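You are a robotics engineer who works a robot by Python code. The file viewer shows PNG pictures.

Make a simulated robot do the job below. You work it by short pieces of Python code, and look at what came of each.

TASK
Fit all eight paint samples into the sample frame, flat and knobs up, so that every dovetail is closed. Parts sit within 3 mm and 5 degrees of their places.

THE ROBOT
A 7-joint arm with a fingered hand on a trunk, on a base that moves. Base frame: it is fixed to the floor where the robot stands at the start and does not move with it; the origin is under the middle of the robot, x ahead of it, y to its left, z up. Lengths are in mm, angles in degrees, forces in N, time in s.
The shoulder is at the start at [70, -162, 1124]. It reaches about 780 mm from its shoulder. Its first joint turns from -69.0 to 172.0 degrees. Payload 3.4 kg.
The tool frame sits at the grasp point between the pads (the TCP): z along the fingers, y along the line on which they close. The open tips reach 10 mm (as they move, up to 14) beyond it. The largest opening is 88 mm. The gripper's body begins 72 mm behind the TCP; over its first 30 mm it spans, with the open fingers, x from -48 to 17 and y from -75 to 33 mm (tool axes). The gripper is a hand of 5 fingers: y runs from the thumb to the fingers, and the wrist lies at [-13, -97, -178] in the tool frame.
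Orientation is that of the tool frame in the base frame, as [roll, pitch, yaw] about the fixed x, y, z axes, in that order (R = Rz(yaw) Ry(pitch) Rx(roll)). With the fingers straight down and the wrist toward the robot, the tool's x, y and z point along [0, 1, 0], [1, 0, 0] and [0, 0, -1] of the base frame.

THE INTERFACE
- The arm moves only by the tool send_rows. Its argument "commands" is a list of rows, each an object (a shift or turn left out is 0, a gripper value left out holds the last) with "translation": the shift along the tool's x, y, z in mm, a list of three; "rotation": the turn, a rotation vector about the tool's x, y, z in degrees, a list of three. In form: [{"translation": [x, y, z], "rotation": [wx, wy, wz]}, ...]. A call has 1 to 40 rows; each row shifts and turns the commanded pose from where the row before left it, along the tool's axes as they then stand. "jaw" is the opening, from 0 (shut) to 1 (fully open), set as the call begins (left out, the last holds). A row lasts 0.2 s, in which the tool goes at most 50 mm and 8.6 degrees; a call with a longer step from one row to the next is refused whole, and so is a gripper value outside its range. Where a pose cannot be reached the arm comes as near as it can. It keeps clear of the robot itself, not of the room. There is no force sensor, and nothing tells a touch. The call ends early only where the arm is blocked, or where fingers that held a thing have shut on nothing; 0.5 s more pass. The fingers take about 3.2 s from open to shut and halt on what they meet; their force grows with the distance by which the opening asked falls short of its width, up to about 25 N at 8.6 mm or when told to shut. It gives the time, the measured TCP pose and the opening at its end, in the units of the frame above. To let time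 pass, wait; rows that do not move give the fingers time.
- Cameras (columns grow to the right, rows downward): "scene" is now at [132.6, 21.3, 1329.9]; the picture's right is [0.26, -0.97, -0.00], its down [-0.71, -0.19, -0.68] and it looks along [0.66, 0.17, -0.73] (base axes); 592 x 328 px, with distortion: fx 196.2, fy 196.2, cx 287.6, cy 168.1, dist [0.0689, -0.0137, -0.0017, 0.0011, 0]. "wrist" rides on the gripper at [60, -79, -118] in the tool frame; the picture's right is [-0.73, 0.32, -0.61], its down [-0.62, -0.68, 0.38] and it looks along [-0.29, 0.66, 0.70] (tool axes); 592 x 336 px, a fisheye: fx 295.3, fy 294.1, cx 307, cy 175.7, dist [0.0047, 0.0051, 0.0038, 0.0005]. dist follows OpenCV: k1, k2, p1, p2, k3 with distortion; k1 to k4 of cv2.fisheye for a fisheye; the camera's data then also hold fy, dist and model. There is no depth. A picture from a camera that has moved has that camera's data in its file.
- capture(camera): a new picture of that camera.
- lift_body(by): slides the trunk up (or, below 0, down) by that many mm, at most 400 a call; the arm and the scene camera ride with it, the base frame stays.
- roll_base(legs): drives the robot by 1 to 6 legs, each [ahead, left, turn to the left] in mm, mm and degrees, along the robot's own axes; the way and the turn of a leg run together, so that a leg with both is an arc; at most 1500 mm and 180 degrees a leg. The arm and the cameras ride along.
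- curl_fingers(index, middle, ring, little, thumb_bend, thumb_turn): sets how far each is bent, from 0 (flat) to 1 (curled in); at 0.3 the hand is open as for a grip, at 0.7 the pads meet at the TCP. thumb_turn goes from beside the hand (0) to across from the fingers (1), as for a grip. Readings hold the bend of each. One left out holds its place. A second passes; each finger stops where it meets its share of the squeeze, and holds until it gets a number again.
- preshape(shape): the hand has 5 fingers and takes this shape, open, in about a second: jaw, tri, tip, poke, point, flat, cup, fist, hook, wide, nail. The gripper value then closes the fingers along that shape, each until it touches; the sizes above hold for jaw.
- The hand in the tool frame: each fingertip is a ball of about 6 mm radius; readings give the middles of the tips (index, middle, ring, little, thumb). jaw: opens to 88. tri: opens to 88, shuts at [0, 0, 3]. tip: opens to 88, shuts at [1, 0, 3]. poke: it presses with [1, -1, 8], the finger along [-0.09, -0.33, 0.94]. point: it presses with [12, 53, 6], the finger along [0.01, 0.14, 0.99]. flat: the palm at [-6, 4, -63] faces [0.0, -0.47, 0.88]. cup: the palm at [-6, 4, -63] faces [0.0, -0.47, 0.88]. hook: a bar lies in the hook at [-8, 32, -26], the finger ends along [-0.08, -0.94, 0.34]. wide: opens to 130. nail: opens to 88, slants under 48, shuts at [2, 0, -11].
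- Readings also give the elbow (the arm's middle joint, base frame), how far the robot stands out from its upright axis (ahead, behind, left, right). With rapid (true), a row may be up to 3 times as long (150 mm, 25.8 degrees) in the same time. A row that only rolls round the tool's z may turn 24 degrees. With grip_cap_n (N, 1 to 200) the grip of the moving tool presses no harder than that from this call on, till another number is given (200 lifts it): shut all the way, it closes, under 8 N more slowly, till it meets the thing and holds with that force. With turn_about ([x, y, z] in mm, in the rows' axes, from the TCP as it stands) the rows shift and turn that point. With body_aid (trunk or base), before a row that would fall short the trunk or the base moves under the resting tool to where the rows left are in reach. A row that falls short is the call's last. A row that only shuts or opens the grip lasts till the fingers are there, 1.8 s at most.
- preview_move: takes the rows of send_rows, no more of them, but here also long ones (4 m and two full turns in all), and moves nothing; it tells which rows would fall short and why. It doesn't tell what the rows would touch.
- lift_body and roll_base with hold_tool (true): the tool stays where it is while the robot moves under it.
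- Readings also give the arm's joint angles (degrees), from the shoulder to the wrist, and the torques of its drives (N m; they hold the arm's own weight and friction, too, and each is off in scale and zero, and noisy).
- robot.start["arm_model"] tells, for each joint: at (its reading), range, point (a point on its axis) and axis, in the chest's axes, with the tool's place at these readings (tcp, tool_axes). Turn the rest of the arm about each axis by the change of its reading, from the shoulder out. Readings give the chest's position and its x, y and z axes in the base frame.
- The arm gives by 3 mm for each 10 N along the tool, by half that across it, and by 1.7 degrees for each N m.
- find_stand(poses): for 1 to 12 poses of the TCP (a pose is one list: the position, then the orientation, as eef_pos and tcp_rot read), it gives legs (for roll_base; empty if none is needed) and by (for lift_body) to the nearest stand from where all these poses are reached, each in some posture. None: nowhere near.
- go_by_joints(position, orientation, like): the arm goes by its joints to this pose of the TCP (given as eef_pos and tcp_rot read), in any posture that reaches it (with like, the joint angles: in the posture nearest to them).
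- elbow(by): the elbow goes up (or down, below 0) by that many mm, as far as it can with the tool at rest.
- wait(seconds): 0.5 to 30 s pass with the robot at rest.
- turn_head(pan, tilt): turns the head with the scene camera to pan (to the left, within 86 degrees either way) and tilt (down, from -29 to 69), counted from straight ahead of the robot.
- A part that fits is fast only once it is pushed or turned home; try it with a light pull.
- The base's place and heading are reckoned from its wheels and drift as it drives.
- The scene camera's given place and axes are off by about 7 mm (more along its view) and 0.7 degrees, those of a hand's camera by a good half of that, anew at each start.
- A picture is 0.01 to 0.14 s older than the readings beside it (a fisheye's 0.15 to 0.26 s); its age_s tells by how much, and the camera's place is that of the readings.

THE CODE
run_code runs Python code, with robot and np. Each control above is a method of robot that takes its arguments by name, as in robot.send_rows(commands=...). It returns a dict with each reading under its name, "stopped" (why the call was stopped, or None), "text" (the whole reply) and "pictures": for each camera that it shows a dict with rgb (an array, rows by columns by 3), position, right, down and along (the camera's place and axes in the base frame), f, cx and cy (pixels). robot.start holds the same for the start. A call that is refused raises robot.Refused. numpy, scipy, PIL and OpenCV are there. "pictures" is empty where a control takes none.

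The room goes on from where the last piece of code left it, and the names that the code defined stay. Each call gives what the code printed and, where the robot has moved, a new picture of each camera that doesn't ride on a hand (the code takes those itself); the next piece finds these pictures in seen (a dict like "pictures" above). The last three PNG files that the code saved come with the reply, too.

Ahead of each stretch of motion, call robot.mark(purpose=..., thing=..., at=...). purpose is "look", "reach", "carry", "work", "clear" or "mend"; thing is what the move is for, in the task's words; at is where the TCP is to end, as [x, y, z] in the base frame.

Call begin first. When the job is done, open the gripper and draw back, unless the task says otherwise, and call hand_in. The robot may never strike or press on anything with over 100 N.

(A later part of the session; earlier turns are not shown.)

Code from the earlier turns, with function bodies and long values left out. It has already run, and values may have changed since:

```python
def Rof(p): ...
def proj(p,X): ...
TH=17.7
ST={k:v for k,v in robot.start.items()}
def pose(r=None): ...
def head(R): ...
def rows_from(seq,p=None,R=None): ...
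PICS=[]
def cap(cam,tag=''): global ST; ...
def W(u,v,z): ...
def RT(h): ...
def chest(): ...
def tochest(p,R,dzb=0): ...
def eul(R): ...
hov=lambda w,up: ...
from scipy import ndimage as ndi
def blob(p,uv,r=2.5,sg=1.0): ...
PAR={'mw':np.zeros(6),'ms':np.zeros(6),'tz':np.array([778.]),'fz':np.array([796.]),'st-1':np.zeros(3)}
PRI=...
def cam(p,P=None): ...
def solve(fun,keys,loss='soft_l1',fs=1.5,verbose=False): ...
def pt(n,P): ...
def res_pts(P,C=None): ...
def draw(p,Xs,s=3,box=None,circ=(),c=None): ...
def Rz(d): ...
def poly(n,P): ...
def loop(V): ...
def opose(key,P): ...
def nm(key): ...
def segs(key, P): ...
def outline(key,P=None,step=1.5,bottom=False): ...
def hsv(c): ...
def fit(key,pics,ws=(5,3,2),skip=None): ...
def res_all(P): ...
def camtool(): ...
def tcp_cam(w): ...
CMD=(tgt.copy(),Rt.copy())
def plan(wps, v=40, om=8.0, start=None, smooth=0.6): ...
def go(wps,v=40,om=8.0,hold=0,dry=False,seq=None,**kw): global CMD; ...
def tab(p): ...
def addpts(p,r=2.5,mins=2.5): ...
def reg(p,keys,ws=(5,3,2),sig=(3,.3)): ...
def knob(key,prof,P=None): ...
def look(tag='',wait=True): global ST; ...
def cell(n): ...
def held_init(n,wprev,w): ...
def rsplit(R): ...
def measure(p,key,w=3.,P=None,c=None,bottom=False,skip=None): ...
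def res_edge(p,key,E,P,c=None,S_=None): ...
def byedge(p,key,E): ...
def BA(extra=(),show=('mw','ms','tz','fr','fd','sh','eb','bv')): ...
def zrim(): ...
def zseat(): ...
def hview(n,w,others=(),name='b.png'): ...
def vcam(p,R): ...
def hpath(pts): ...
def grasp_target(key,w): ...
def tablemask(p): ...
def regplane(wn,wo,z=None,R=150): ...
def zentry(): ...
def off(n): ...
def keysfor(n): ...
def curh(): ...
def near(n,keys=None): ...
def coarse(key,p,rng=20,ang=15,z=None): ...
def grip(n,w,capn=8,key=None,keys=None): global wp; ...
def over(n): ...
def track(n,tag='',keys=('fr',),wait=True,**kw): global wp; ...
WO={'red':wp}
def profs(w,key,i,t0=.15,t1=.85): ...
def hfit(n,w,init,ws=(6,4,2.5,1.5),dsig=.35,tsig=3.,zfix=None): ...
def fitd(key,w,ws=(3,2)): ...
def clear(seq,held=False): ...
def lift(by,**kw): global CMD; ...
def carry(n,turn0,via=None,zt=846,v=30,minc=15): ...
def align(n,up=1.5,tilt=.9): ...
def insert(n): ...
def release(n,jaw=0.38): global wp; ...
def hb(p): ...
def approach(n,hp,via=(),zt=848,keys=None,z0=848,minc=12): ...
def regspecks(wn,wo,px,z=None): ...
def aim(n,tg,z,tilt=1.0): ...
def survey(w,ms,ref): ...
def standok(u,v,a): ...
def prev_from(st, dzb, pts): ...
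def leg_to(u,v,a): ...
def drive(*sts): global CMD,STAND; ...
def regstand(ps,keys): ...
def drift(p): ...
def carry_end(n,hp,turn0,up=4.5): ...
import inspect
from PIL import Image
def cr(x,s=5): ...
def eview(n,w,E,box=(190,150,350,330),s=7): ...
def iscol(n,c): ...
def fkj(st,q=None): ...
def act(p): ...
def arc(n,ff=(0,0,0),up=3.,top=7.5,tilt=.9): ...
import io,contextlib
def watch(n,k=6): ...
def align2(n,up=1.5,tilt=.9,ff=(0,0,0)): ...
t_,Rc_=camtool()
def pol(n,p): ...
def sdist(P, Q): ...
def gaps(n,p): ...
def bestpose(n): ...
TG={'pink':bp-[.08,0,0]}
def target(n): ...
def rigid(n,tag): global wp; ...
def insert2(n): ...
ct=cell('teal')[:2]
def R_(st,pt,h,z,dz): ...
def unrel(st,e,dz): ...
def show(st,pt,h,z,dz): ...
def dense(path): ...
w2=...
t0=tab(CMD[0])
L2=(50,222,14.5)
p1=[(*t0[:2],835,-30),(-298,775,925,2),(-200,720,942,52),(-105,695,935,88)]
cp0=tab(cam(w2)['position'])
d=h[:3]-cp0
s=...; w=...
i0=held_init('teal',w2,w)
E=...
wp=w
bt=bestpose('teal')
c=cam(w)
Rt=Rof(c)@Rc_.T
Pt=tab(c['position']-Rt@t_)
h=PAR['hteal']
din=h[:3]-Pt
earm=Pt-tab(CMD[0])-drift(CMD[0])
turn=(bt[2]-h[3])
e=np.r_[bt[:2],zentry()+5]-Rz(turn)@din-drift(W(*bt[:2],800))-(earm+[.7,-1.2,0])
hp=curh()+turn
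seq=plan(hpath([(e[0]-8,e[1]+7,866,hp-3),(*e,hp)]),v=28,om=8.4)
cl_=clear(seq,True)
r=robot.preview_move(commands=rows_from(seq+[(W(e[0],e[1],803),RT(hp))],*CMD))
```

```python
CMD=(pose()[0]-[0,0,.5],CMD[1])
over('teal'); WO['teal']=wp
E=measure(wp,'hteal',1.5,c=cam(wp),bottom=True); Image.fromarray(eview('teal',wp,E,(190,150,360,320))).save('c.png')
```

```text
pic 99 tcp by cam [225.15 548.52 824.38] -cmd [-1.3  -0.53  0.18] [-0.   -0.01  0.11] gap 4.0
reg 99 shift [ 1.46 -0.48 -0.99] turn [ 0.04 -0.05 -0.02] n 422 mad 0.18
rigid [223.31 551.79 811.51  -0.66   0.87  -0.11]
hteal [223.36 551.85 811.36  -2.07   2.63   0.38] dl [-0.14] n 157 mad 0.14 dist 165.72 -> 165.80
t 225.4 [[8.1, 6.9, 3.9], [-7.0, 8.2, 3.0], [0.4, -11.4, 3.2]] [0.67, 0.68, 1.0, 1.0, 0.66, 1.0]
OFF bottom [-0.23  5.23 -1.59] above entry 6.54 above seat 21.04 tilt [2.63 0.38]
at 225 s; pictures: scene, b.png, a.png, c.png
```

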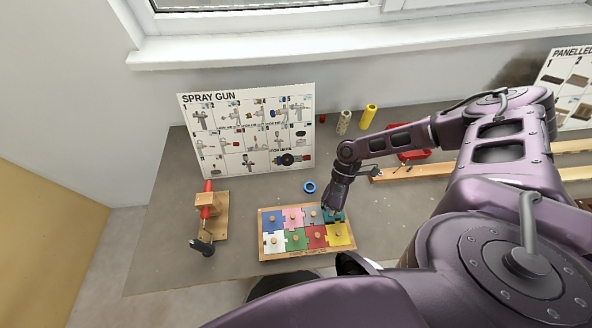

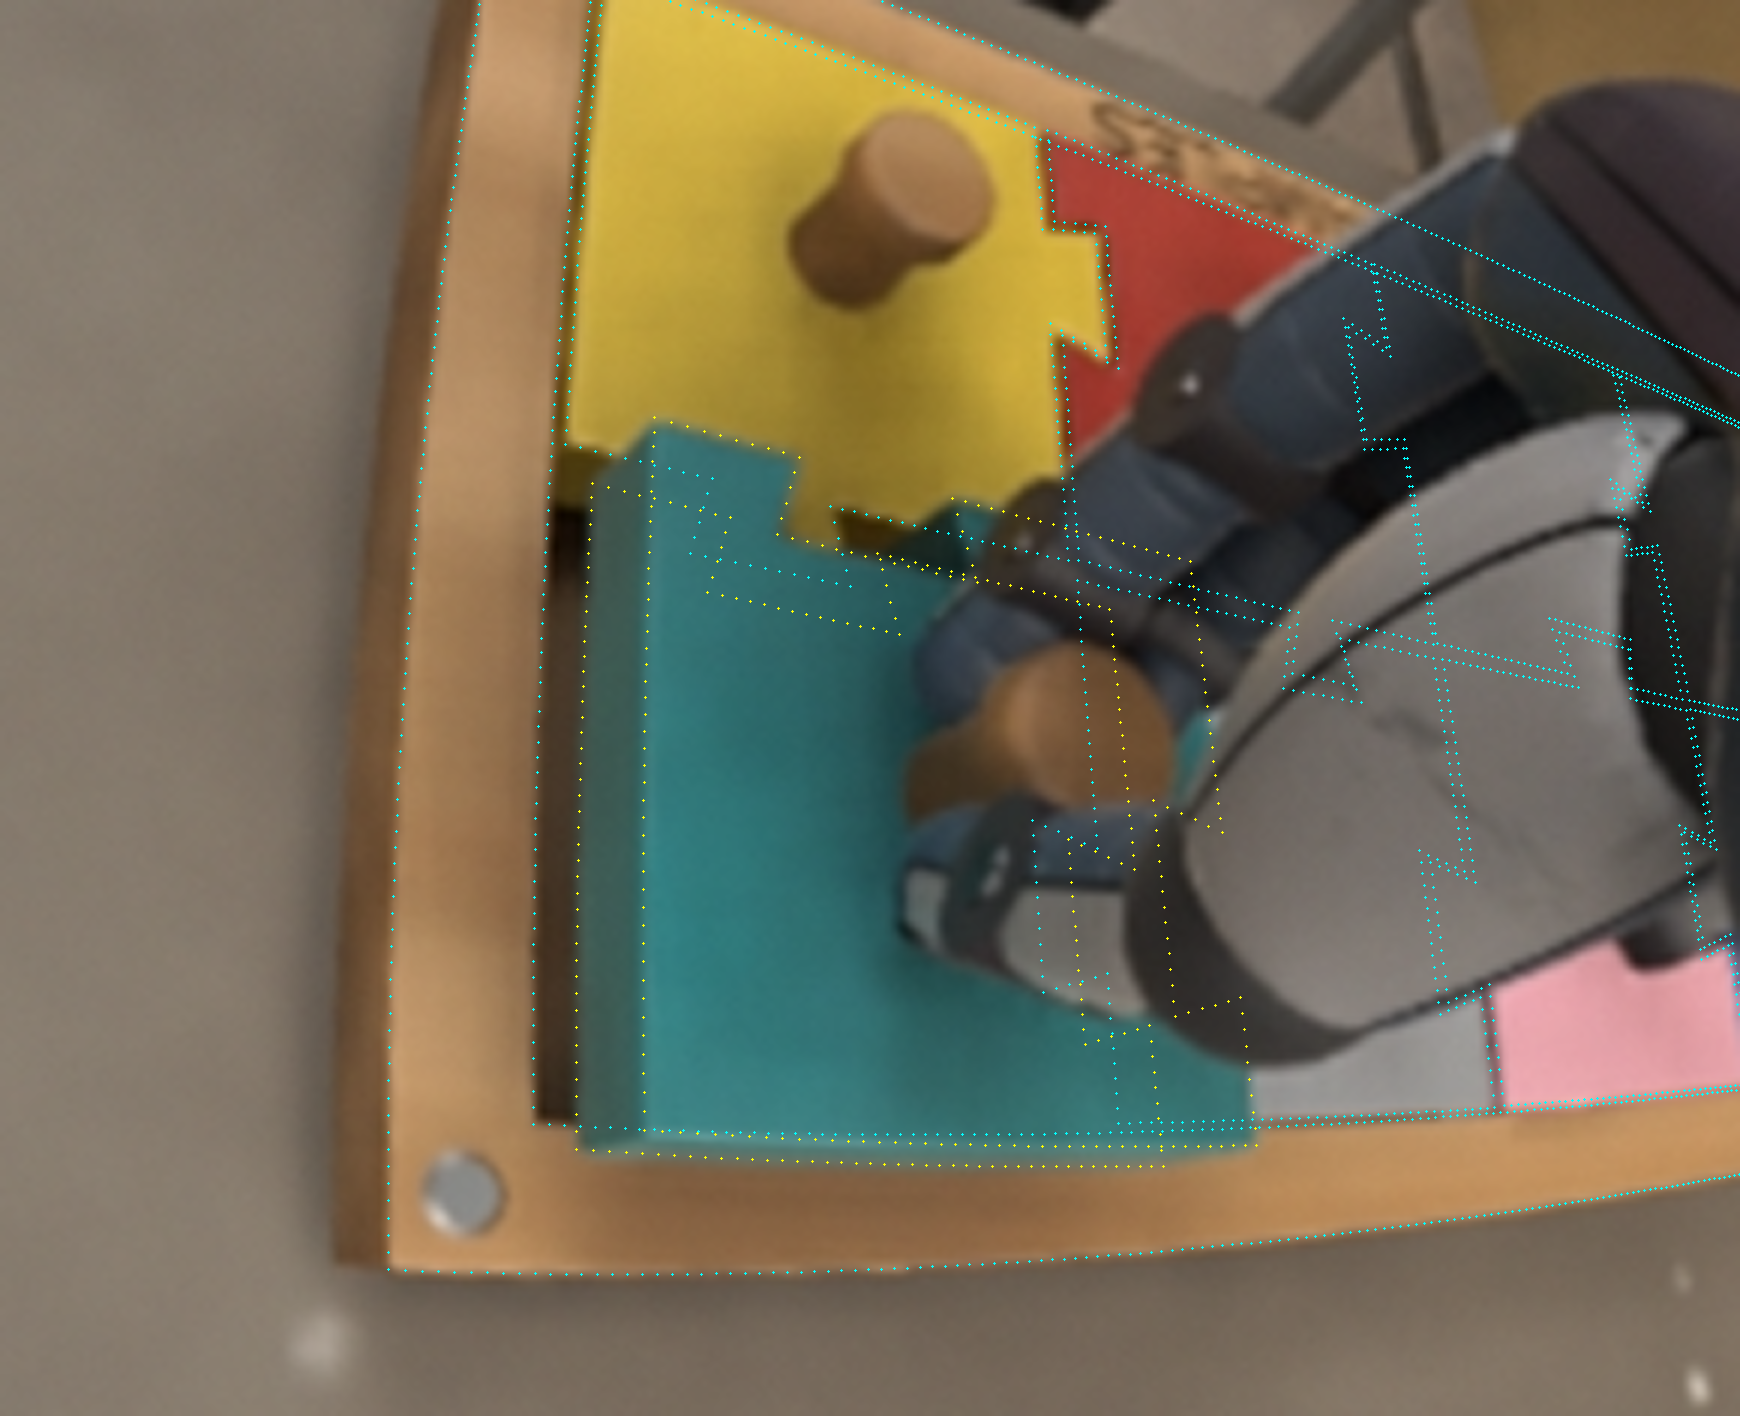

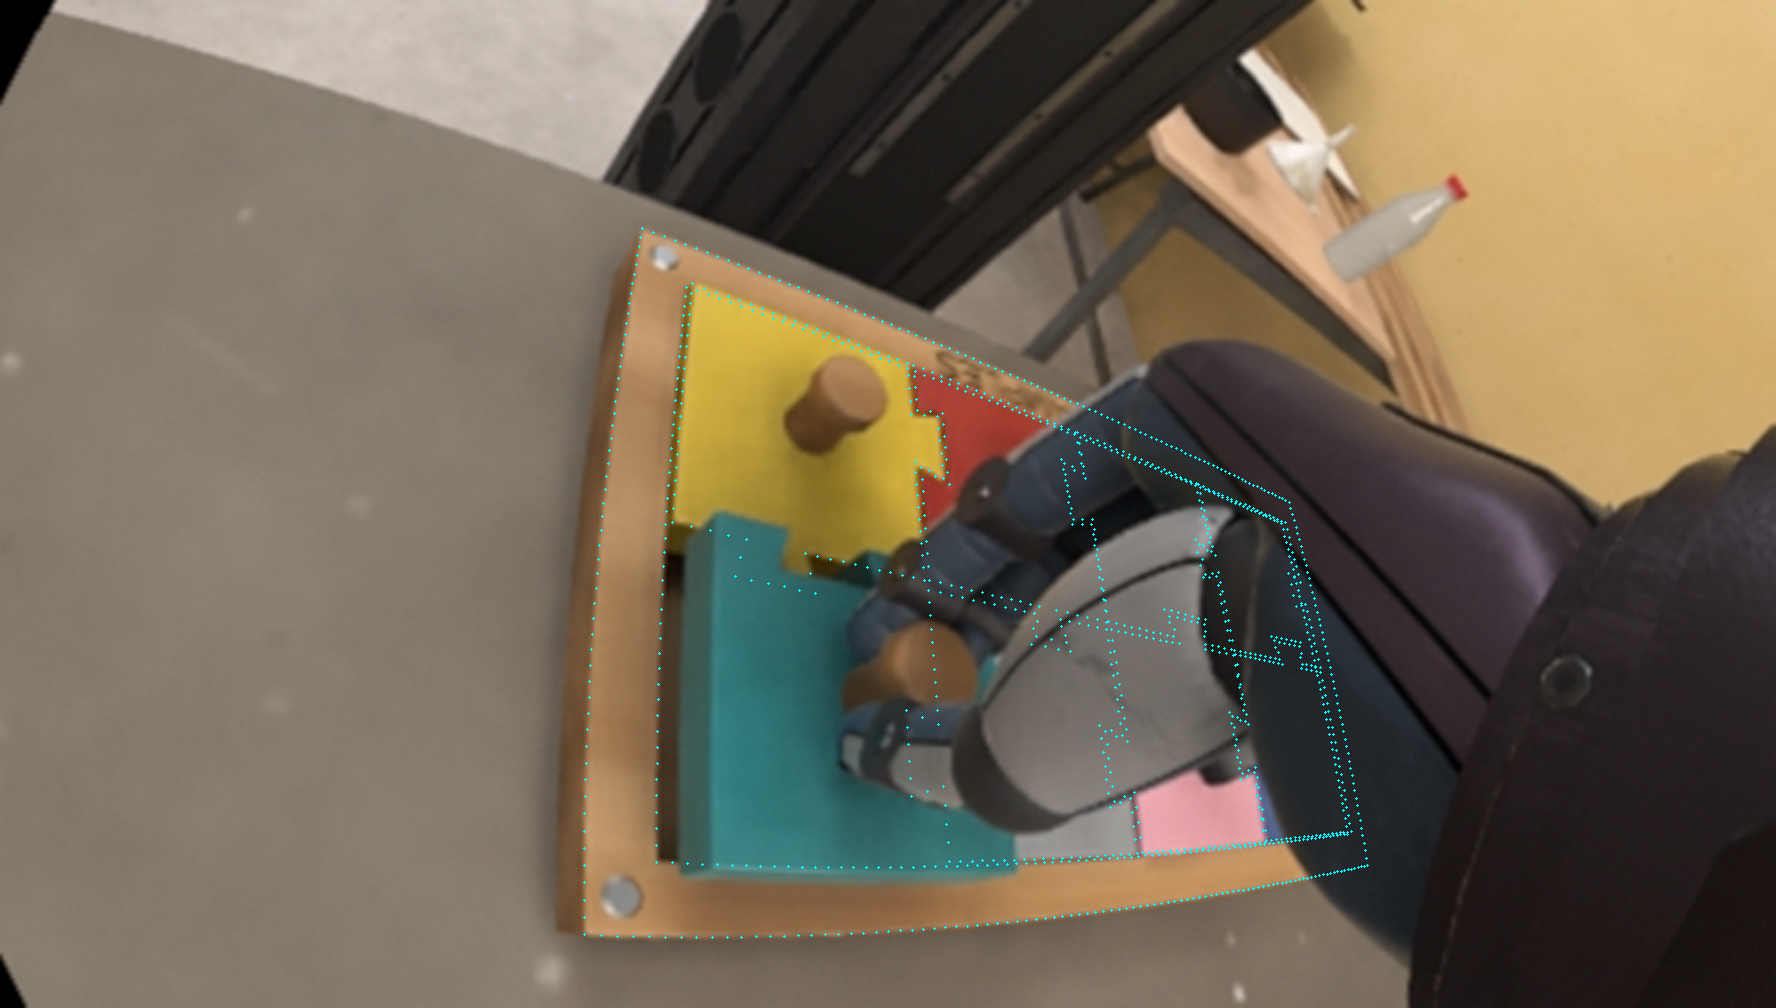

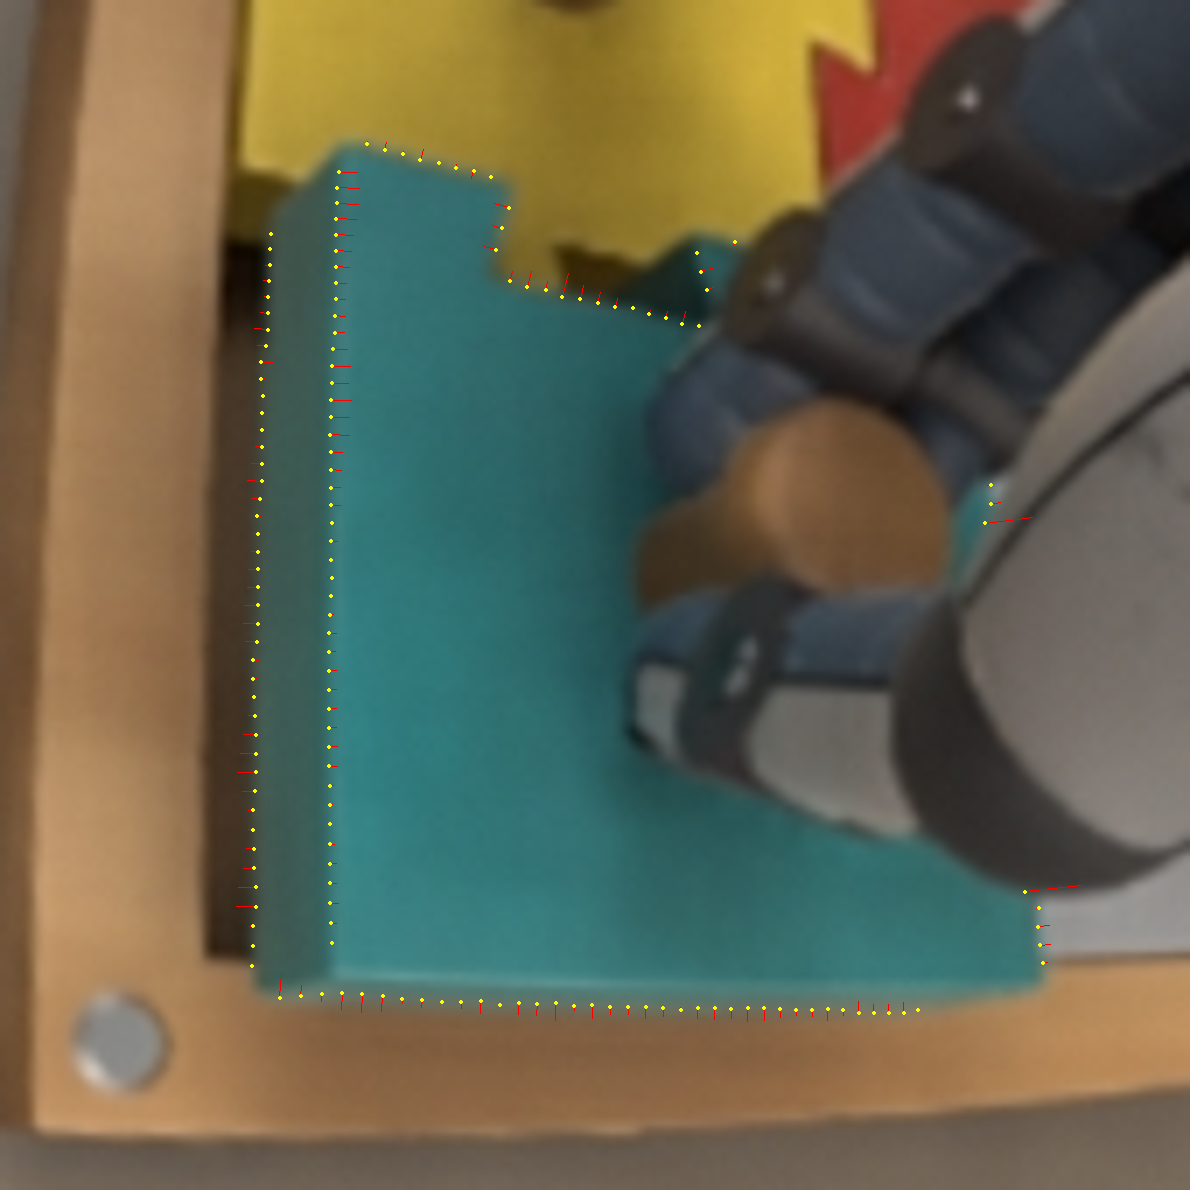

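```python
watch('teal',4)
h=PAR['hteal'].copy(); hfit('teal',wp,h,(2.5,1.5),dsig=30); PAR['hteal']=h
fitd('syellow',wp,(2.5,1.5)); bt=bestpose('teal')
```

```text
225.9 [-0.28  5.19 -1.53] 811.3 [2.54 0.37] [[6.3, 7.0, 3.6], [-8.7, 7.8, 3.0], [-0.6, -10.5, 2.8]] 4.1
226.4 [-0.79  5.44 -1.75] 811.5 [3.27 0.53] [[6.3, 7.0, 3.6], [-8.7, 7.8, 3.0], [-0.6, -10.5, 2.8]] 4.1
226.9 [-0.86  5.44 -1.71] 811.43 [3.09 0.58] [[6.3, 7.0, 3.6], [-8.7, 7.8, 3.0], [-0.6, -10.5, 2.8]] 4.1
227.5 [-0.95  5.41 -1.23] 811.36 [2.18 0.57] [[6.3, 7.0, 3.6], [-8.7, 7.8, 3.0], [-0.6, -10.5, 2.8]] 4.1
hteal [222.28 551.7  810.6   -2.19   3.08   0.57] dl [0.11] n 158 mad 0.13 dist 166.07 -> 167.01
syellow [222.73 480.76  -0.67] off cell [ 0.29 -0.87 -0.18] sd [0.05 0.05 0.1 ] dl [-0.09] n 100
teal best off cell [ 0.49 -0.36 -0.  ] {'yellow': np.float64(0.9516083549730092), 'grey': np.float64(0.6536938503374042), 'fr': np.float64(0.6557302398526872)}
at 227 s; pictures: scene
```

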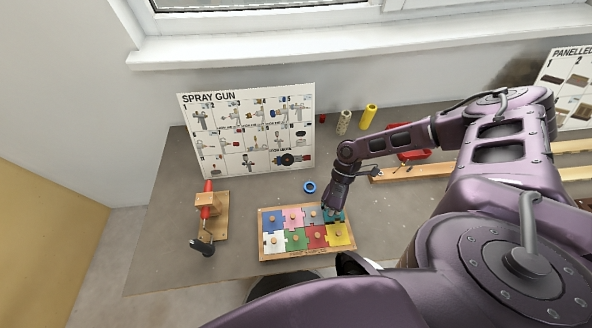

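```python
TG['teal']=cell('teal')+[.6,-.28,0]
PAR['hteal'][3:]=[-2.1,2.85,.55]; off('teal')
e=align2('teal',2.4,.95)
```

```text
OFF bottom [-1.05  5.61 -1.61] above entry 6.55 above seat 21.05 tilt [2.85 0.55]
t 228.7 stop None pos [587.7, -48.5, 820.5] rot [178.0, -1.9, -100.3] gap 4.6 q [72.4, 63.6, -121.1, 102.0, 115.1, -58.2, -117.2] chest [227.3, 16.8, 1240.9] base [221.9, 19.4, 32.1]
rows 4 err [-0.46  2.41  0.29] [-0.11 -0.07  0.35]
pic 104 tcp by cam [224.72 544.34 818.38] -cmd [-2.6  -0.49 -1.84] [ 0.11 -0.25  0.29] gap 4.8
reg 104 shift [2.46 0.63 1.4 ] turn [-0.04 -0.24 -0.04] n 355 mad 0.16
rigid [223.76 548.43 807.49  -0.33   0.17  -0.42]
hteal [223.25 549.49 807.62   0.64   0.63  -3.15] dl [0.58] n 121 mad 0.22 dist 166.07 -> 165.94
t 229.2 [[7.3, 5.6, 3.3], [-8.7, 7.8, 3.0], [-2.4, -12.1, 3.4]] [0.7, 0.68, 1.0, 1.0, 0.66, 1.0]
OFF bottom [0.44 2.38 1.13] above entry 2.80 above seat 17.30 tilt [ 0.63 -3.15]
at 229 s; pictures: scene, b.png
```

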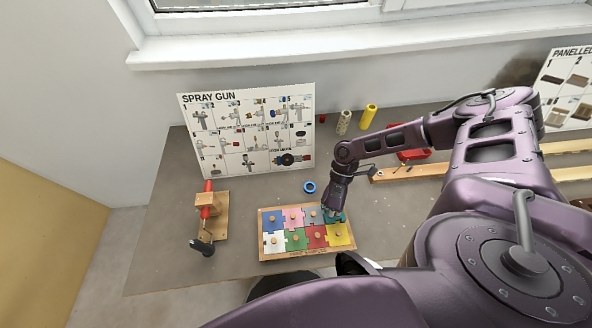

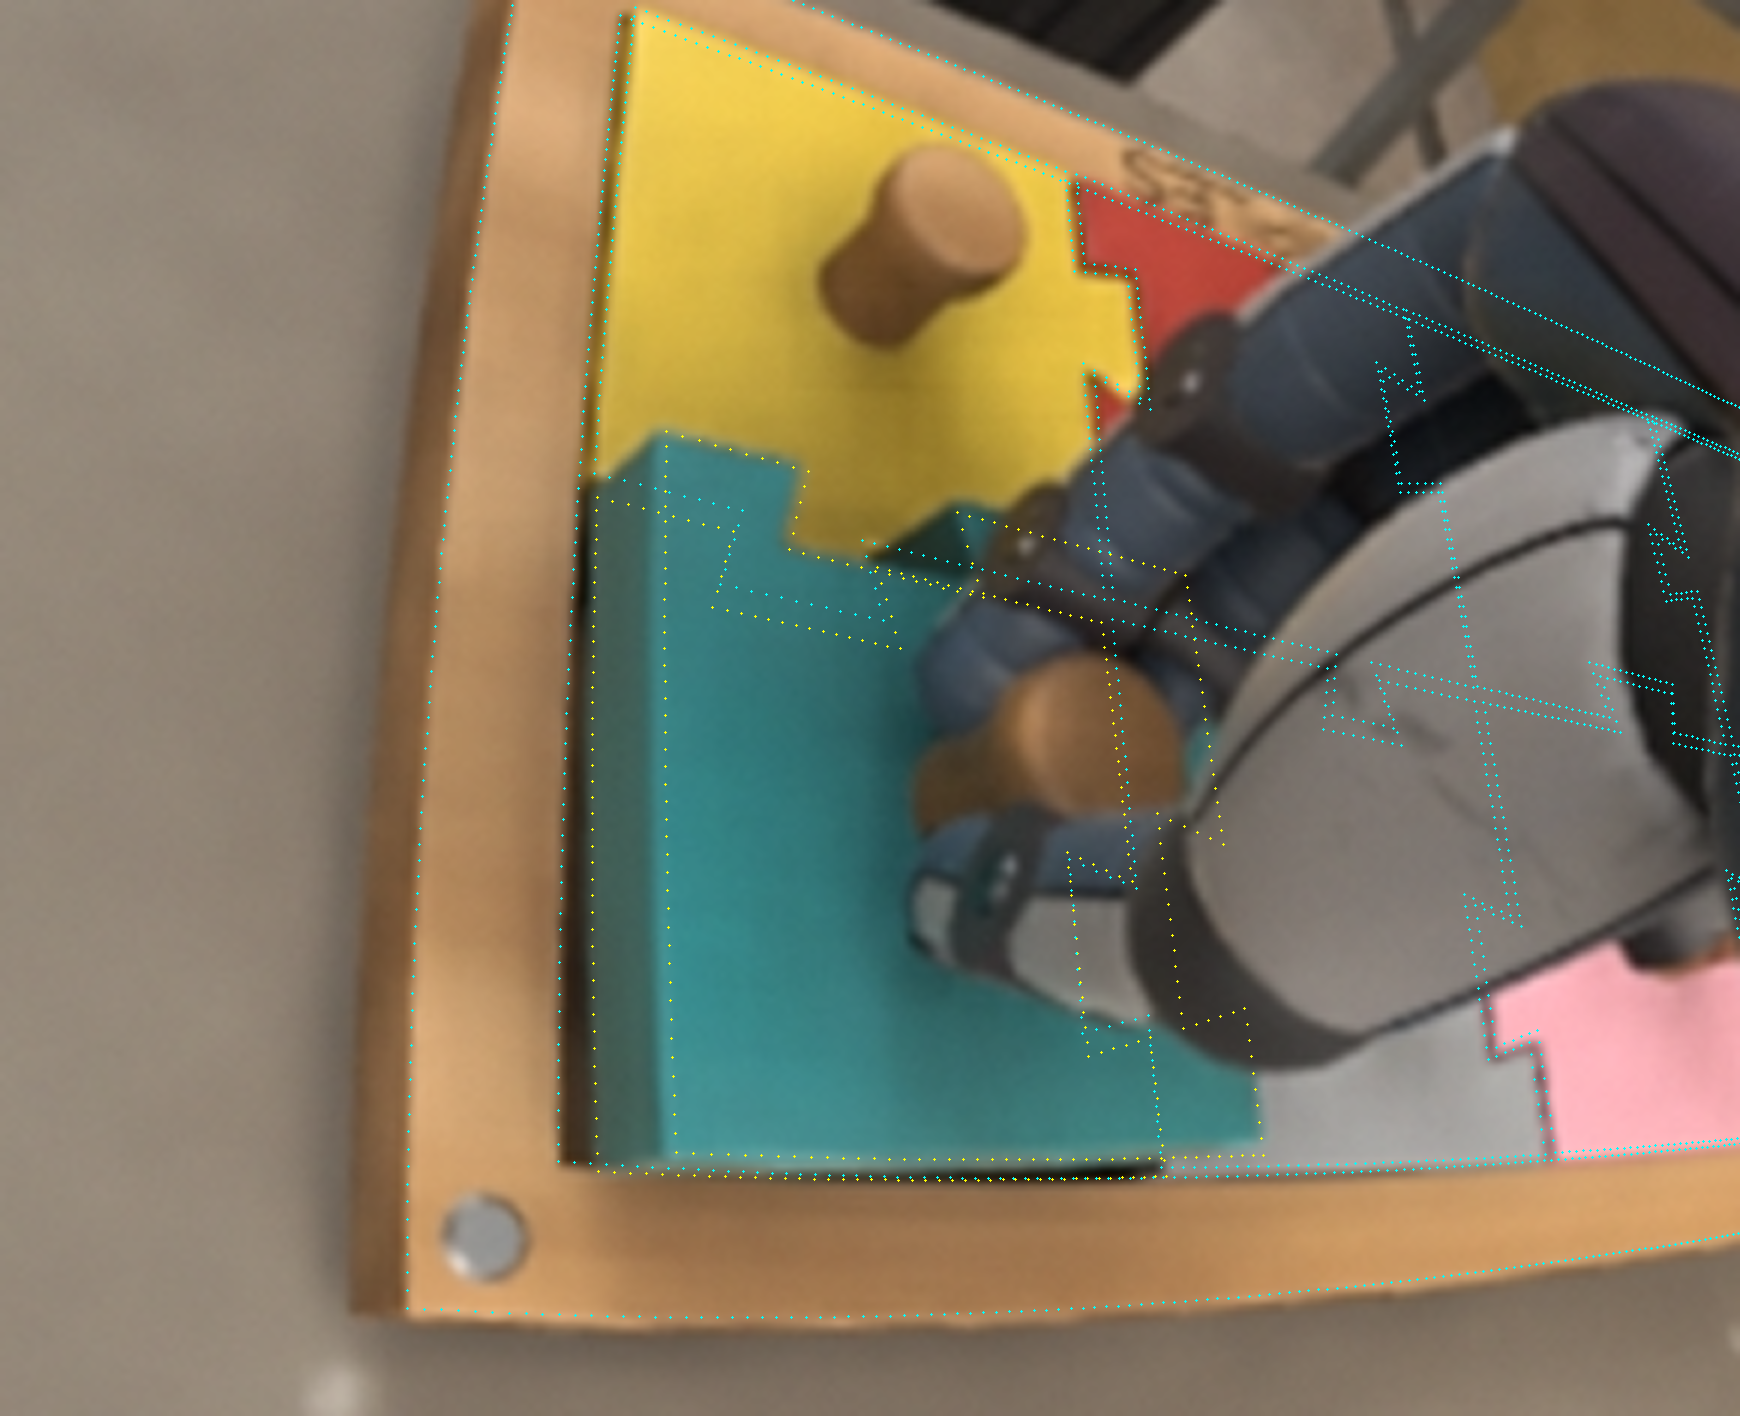

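```python
def robust(n,tag,wait=True):
    global wp
    w_=wp; w=look(tag,wait); k='j%d'%w['id']
    reg(w,keysfor(n),(8,6,4,3,2,1.5),(1.5,.13)); i0=np.array(held_init(n,w_,w)); res=[]
    cp=tab(cam(w)['position']); d=i0[:3]-cp; i0[:3]=cp+d/np.linalg.norm(d)*DH
    for dy in(-2,0,2):
        with contextlib.redirect_stdout(io.StringIO()):
            E=hfit(n,w,np.r_[i0[:3],i0[3]+dy,0,0],(6,4,2.9,2.9,2.5,1.5),dsig=.4)
        r=res_edge(w,'h'+n,E,PAR,cam(w))*.3/E[:,8]; sc=np.exp(-.5*(r/.4)**2).sum(); res.append((sc,PAR['h'+n].copy(),E)); print(int(sc),len(E),PAR['h'+n],PAR['dl'])
    sc,h,E=max(res,key=lambda x:x[0]); PAR['h'+n]=h; wp=w; hview(n,w,keysfor(n)[1:]); Image.fromarray(eview(n,w,E,(190,150,360,320))).save('c.png'); print('t',ST['t'],'gap',ST['finger_gap']); return off(n)
DH=166.2
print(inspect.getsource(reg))
e=robust('teal','teal watch'); e=robust('teal','teal watch')
```

```text
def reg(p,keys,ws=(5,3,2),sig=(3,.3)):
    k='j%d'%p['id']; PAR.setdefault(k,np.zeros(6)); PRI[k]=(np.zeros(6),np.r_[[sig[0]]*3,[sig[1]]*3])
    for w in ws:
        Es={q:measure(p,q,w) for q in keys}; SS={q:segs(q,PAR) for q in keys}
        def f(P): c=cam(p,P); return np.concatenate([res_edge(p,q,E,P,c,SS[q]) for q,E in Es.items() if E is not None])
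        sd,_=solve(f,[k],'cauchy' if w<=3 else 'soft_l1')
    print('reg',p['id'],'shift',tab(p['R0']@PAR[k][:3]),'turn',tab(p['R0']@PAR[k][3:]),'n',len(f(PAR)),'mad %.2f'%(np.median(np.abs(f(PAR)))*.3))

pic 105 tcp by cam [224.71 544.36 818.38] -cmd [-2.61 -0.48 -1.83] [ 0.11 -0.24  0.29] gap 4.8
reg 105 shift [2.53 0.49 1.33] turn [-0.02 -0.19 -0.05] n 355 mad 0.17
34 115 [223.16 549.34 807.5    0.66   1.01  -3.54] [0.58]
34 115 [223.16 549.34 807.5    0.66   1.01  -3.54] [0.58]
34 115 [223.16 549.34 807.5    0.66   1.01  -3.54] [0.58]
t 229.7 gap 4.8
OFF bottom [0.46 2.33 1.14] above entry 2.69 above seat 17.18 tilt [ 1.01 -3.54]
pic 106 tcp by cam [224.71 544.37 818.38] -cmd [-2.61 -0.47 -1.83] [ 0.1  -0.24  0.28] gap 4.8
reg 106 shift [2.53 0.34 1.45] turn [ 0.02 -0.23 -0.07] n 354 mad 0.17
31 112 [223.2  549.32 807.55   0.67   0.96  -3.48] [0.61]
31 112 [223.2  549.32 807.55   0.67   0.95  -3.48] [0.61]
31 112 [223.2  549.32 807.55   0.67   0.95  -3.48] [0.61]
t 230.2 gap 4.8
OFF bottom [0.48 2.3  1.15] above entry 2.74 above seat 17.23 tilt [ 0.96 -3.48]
at 230 s; pictures: scene, b.png, c.png
```

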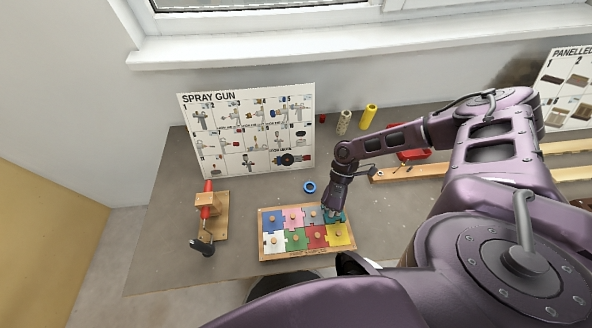

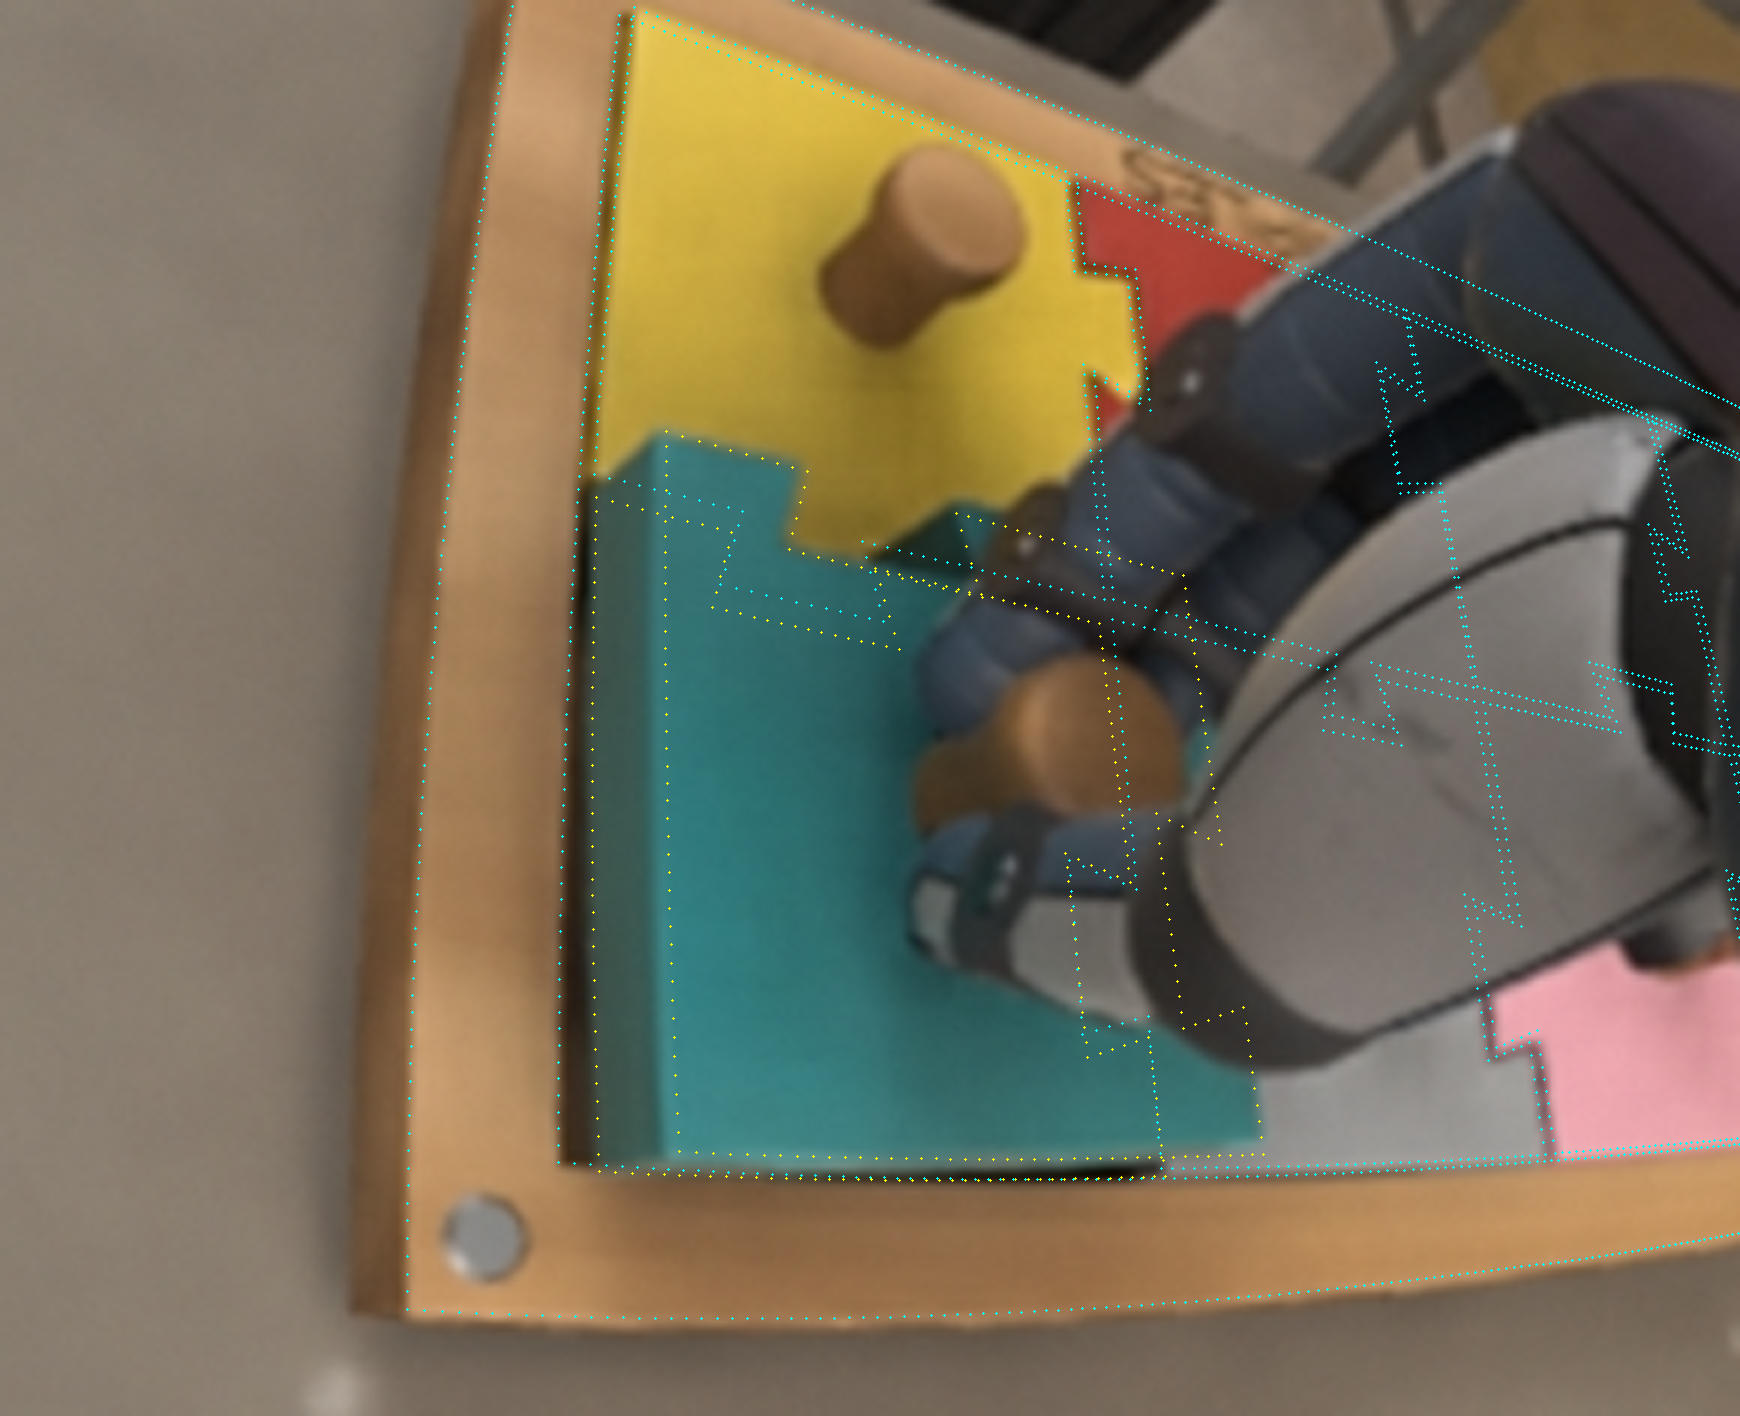

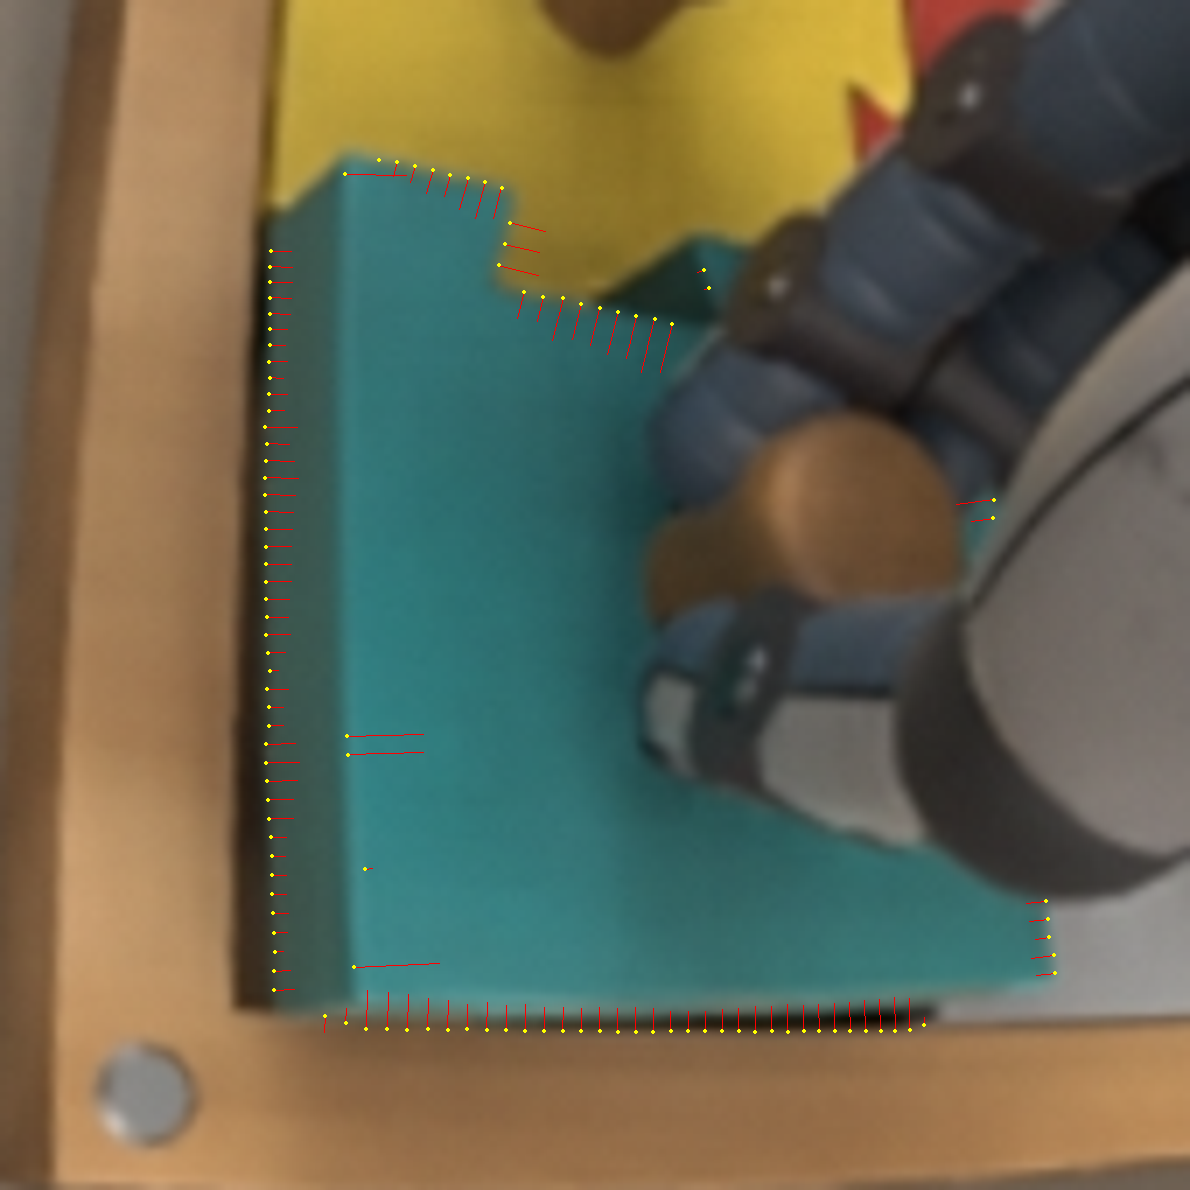

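```python
V=np.array(poly('teal',PAR)); nV=len(V); iN=[i for i in range(nV) if V[i,1]>30 and V[(i+1)%nV,1]>30][0]; print(V.round(1),iN)
def tealE(w,x):
    c=cam(w); E=measure(w,'hteal',x,c=c,bottom=True,skip=[iN]); S_=segs('hteal',PAR); rows=[]
    for I,Ts in((iN+nV,np.linspace(.45,.92,16)),):
        a,b=S_[I]
        for T in Ts:
            X=a+(b-a)*T; uv=proj(c,[X])[0]; tg=proj(c,[X+(b-a)*.003])[0]-uv; tg/=np.linalg.norm(tg); N=np.array([tg[1],-tg[0]]); N*=np.sign(N[1])
            s=np.arange(-x-1.5,x+1.5,.125); G=uv+N*s[:,None]
            pr=np.mean([ndi.map_coordinates(w['sp'][2],[G[:,1]+o*tg[1],G[:,0]+o*tg[0]],prefilter=False) for o in(-.8,0,.8)],0); g=-np.gradient(pr); j=g.argmax()
            rows.append((I,T,*(uv+N*s[j]),*N,.5,0.,.8))
    return np.r_[E,rows]
def hfit2(n,w,init,ws=(4,2.5,1.5,1.5),dsig=.4,tsig=3.):
    key='h'+n; PAR[key]=np.array(init,float); PRI[key]=(PAR[key].copy(),np.array([3,3,3,6,tsig,tsig],float)); c=cam(w); cp=tab(c['position'])
    PAR['dl']=np.zeros(1); PRI['dl']=(np.zeros(1),np.array([.1]))
    for x in ws:
        E=tealE(w,x)
        def f(P): return np.r_[res_edge(w,key,E,P,c)+P['dl'][0]*E[:,8]/.3,np.full(400,(np.linalg.norm(P[key][:3]-cp)-DH)/dsig/4)]
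        solve(f,[key,'dl'],'cauchy' if x<=3 else 'soft_l1',fs=2.5)
    r=f(PAR); print(key,PAR[key],'dl',PAR['dl'],'n',len(r)-400,'mad %.2f'%(np.median(np.abs(r[:-400]))*.3),'dist %.2f'%np.linalg.norm(PAR[key][:3]-cp)); return E
for p in(PICS[104],PICS[105],PICS[106]):
    for ds in(30,.4):
        E=hfit2('teal',p,[223.3,548.6,807.5,.5,0,0],dsig=ds); off('teal')
hview('teal',wp,keysfor('teal')[1:]); Image.fromarray(eview('teal',wp,E,(190,150,360,320))).save('c.png')
```

```text
[[-32.3 -32.3]
 [ -0.8 -32.3]
 [ -3.2 -23.3]
 [ 19.4 -23.3]
 [ 16.9 -32.3]
 [ 32.3 -32.3]
 [ 32.3  32.3]
 [-32.3  32.3]
 [-32.3  16.9]
 [-23.3  19.4]
 [-23.3  -3.2]
 [-32.3  -0.8]] 6
hteal [223.52 548.76 807.48   1.59  -1.26  -1.07] dl [0.07] n 138 mad 0.12 dist 166.11
OFF bottom [0.19 1.18 2.08] above entry 2.67 above seat 17.16 tilt [-1.26 -1.07]
hteal [223.49 548.72 807.41   1.57  -1.21  -1.06] dl [0.09] n 138 mad 0.12 dist 166.20
OFF bottom [0.15 1.15 2.06] above entry 2.60 above seat 17.10 tilt [-1.21 -1.06]
hteal [223.41 548.61 807.3    1.52  -1.    -1.09] dl [0.09] n 136 mad 0.13 dist 166.30
OFF bottom [0.09 1.09 2.  ] above entry 2.49 above seat 16.98 tilt [-1.   -1.09]
hteal [223.45 548.65 807.38   1.55  -1.06  -1.09] dl [0.08] n 136 mad 0.13 dist 166.21
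OFF bottom [0.13 1.11 2.03] above entry 2.56 above seat 17.06 tilt [-1.06 -1.09]
hteal [223.47 548.56 807.37   1.5   -0.93  -1.14] dl [0.1] n 136 mad 0.13 dist 166.27
OFF bottom [0.16 1.06 1.99] above entry 2.56 above seat 17.06 tilt [-0.93 -1.14]
hteal [223.5  548.6  807.43   1.53  -0.99  -1.14] dl [0.1] n 136 mad 0.13 dist 166.20
OFF bottom [0.19 1.08 2.01] above entry 2.62 above seat 17.11 tilt [-0.99 -1.14]
at 230 s; pictures: b.png, c.png
```

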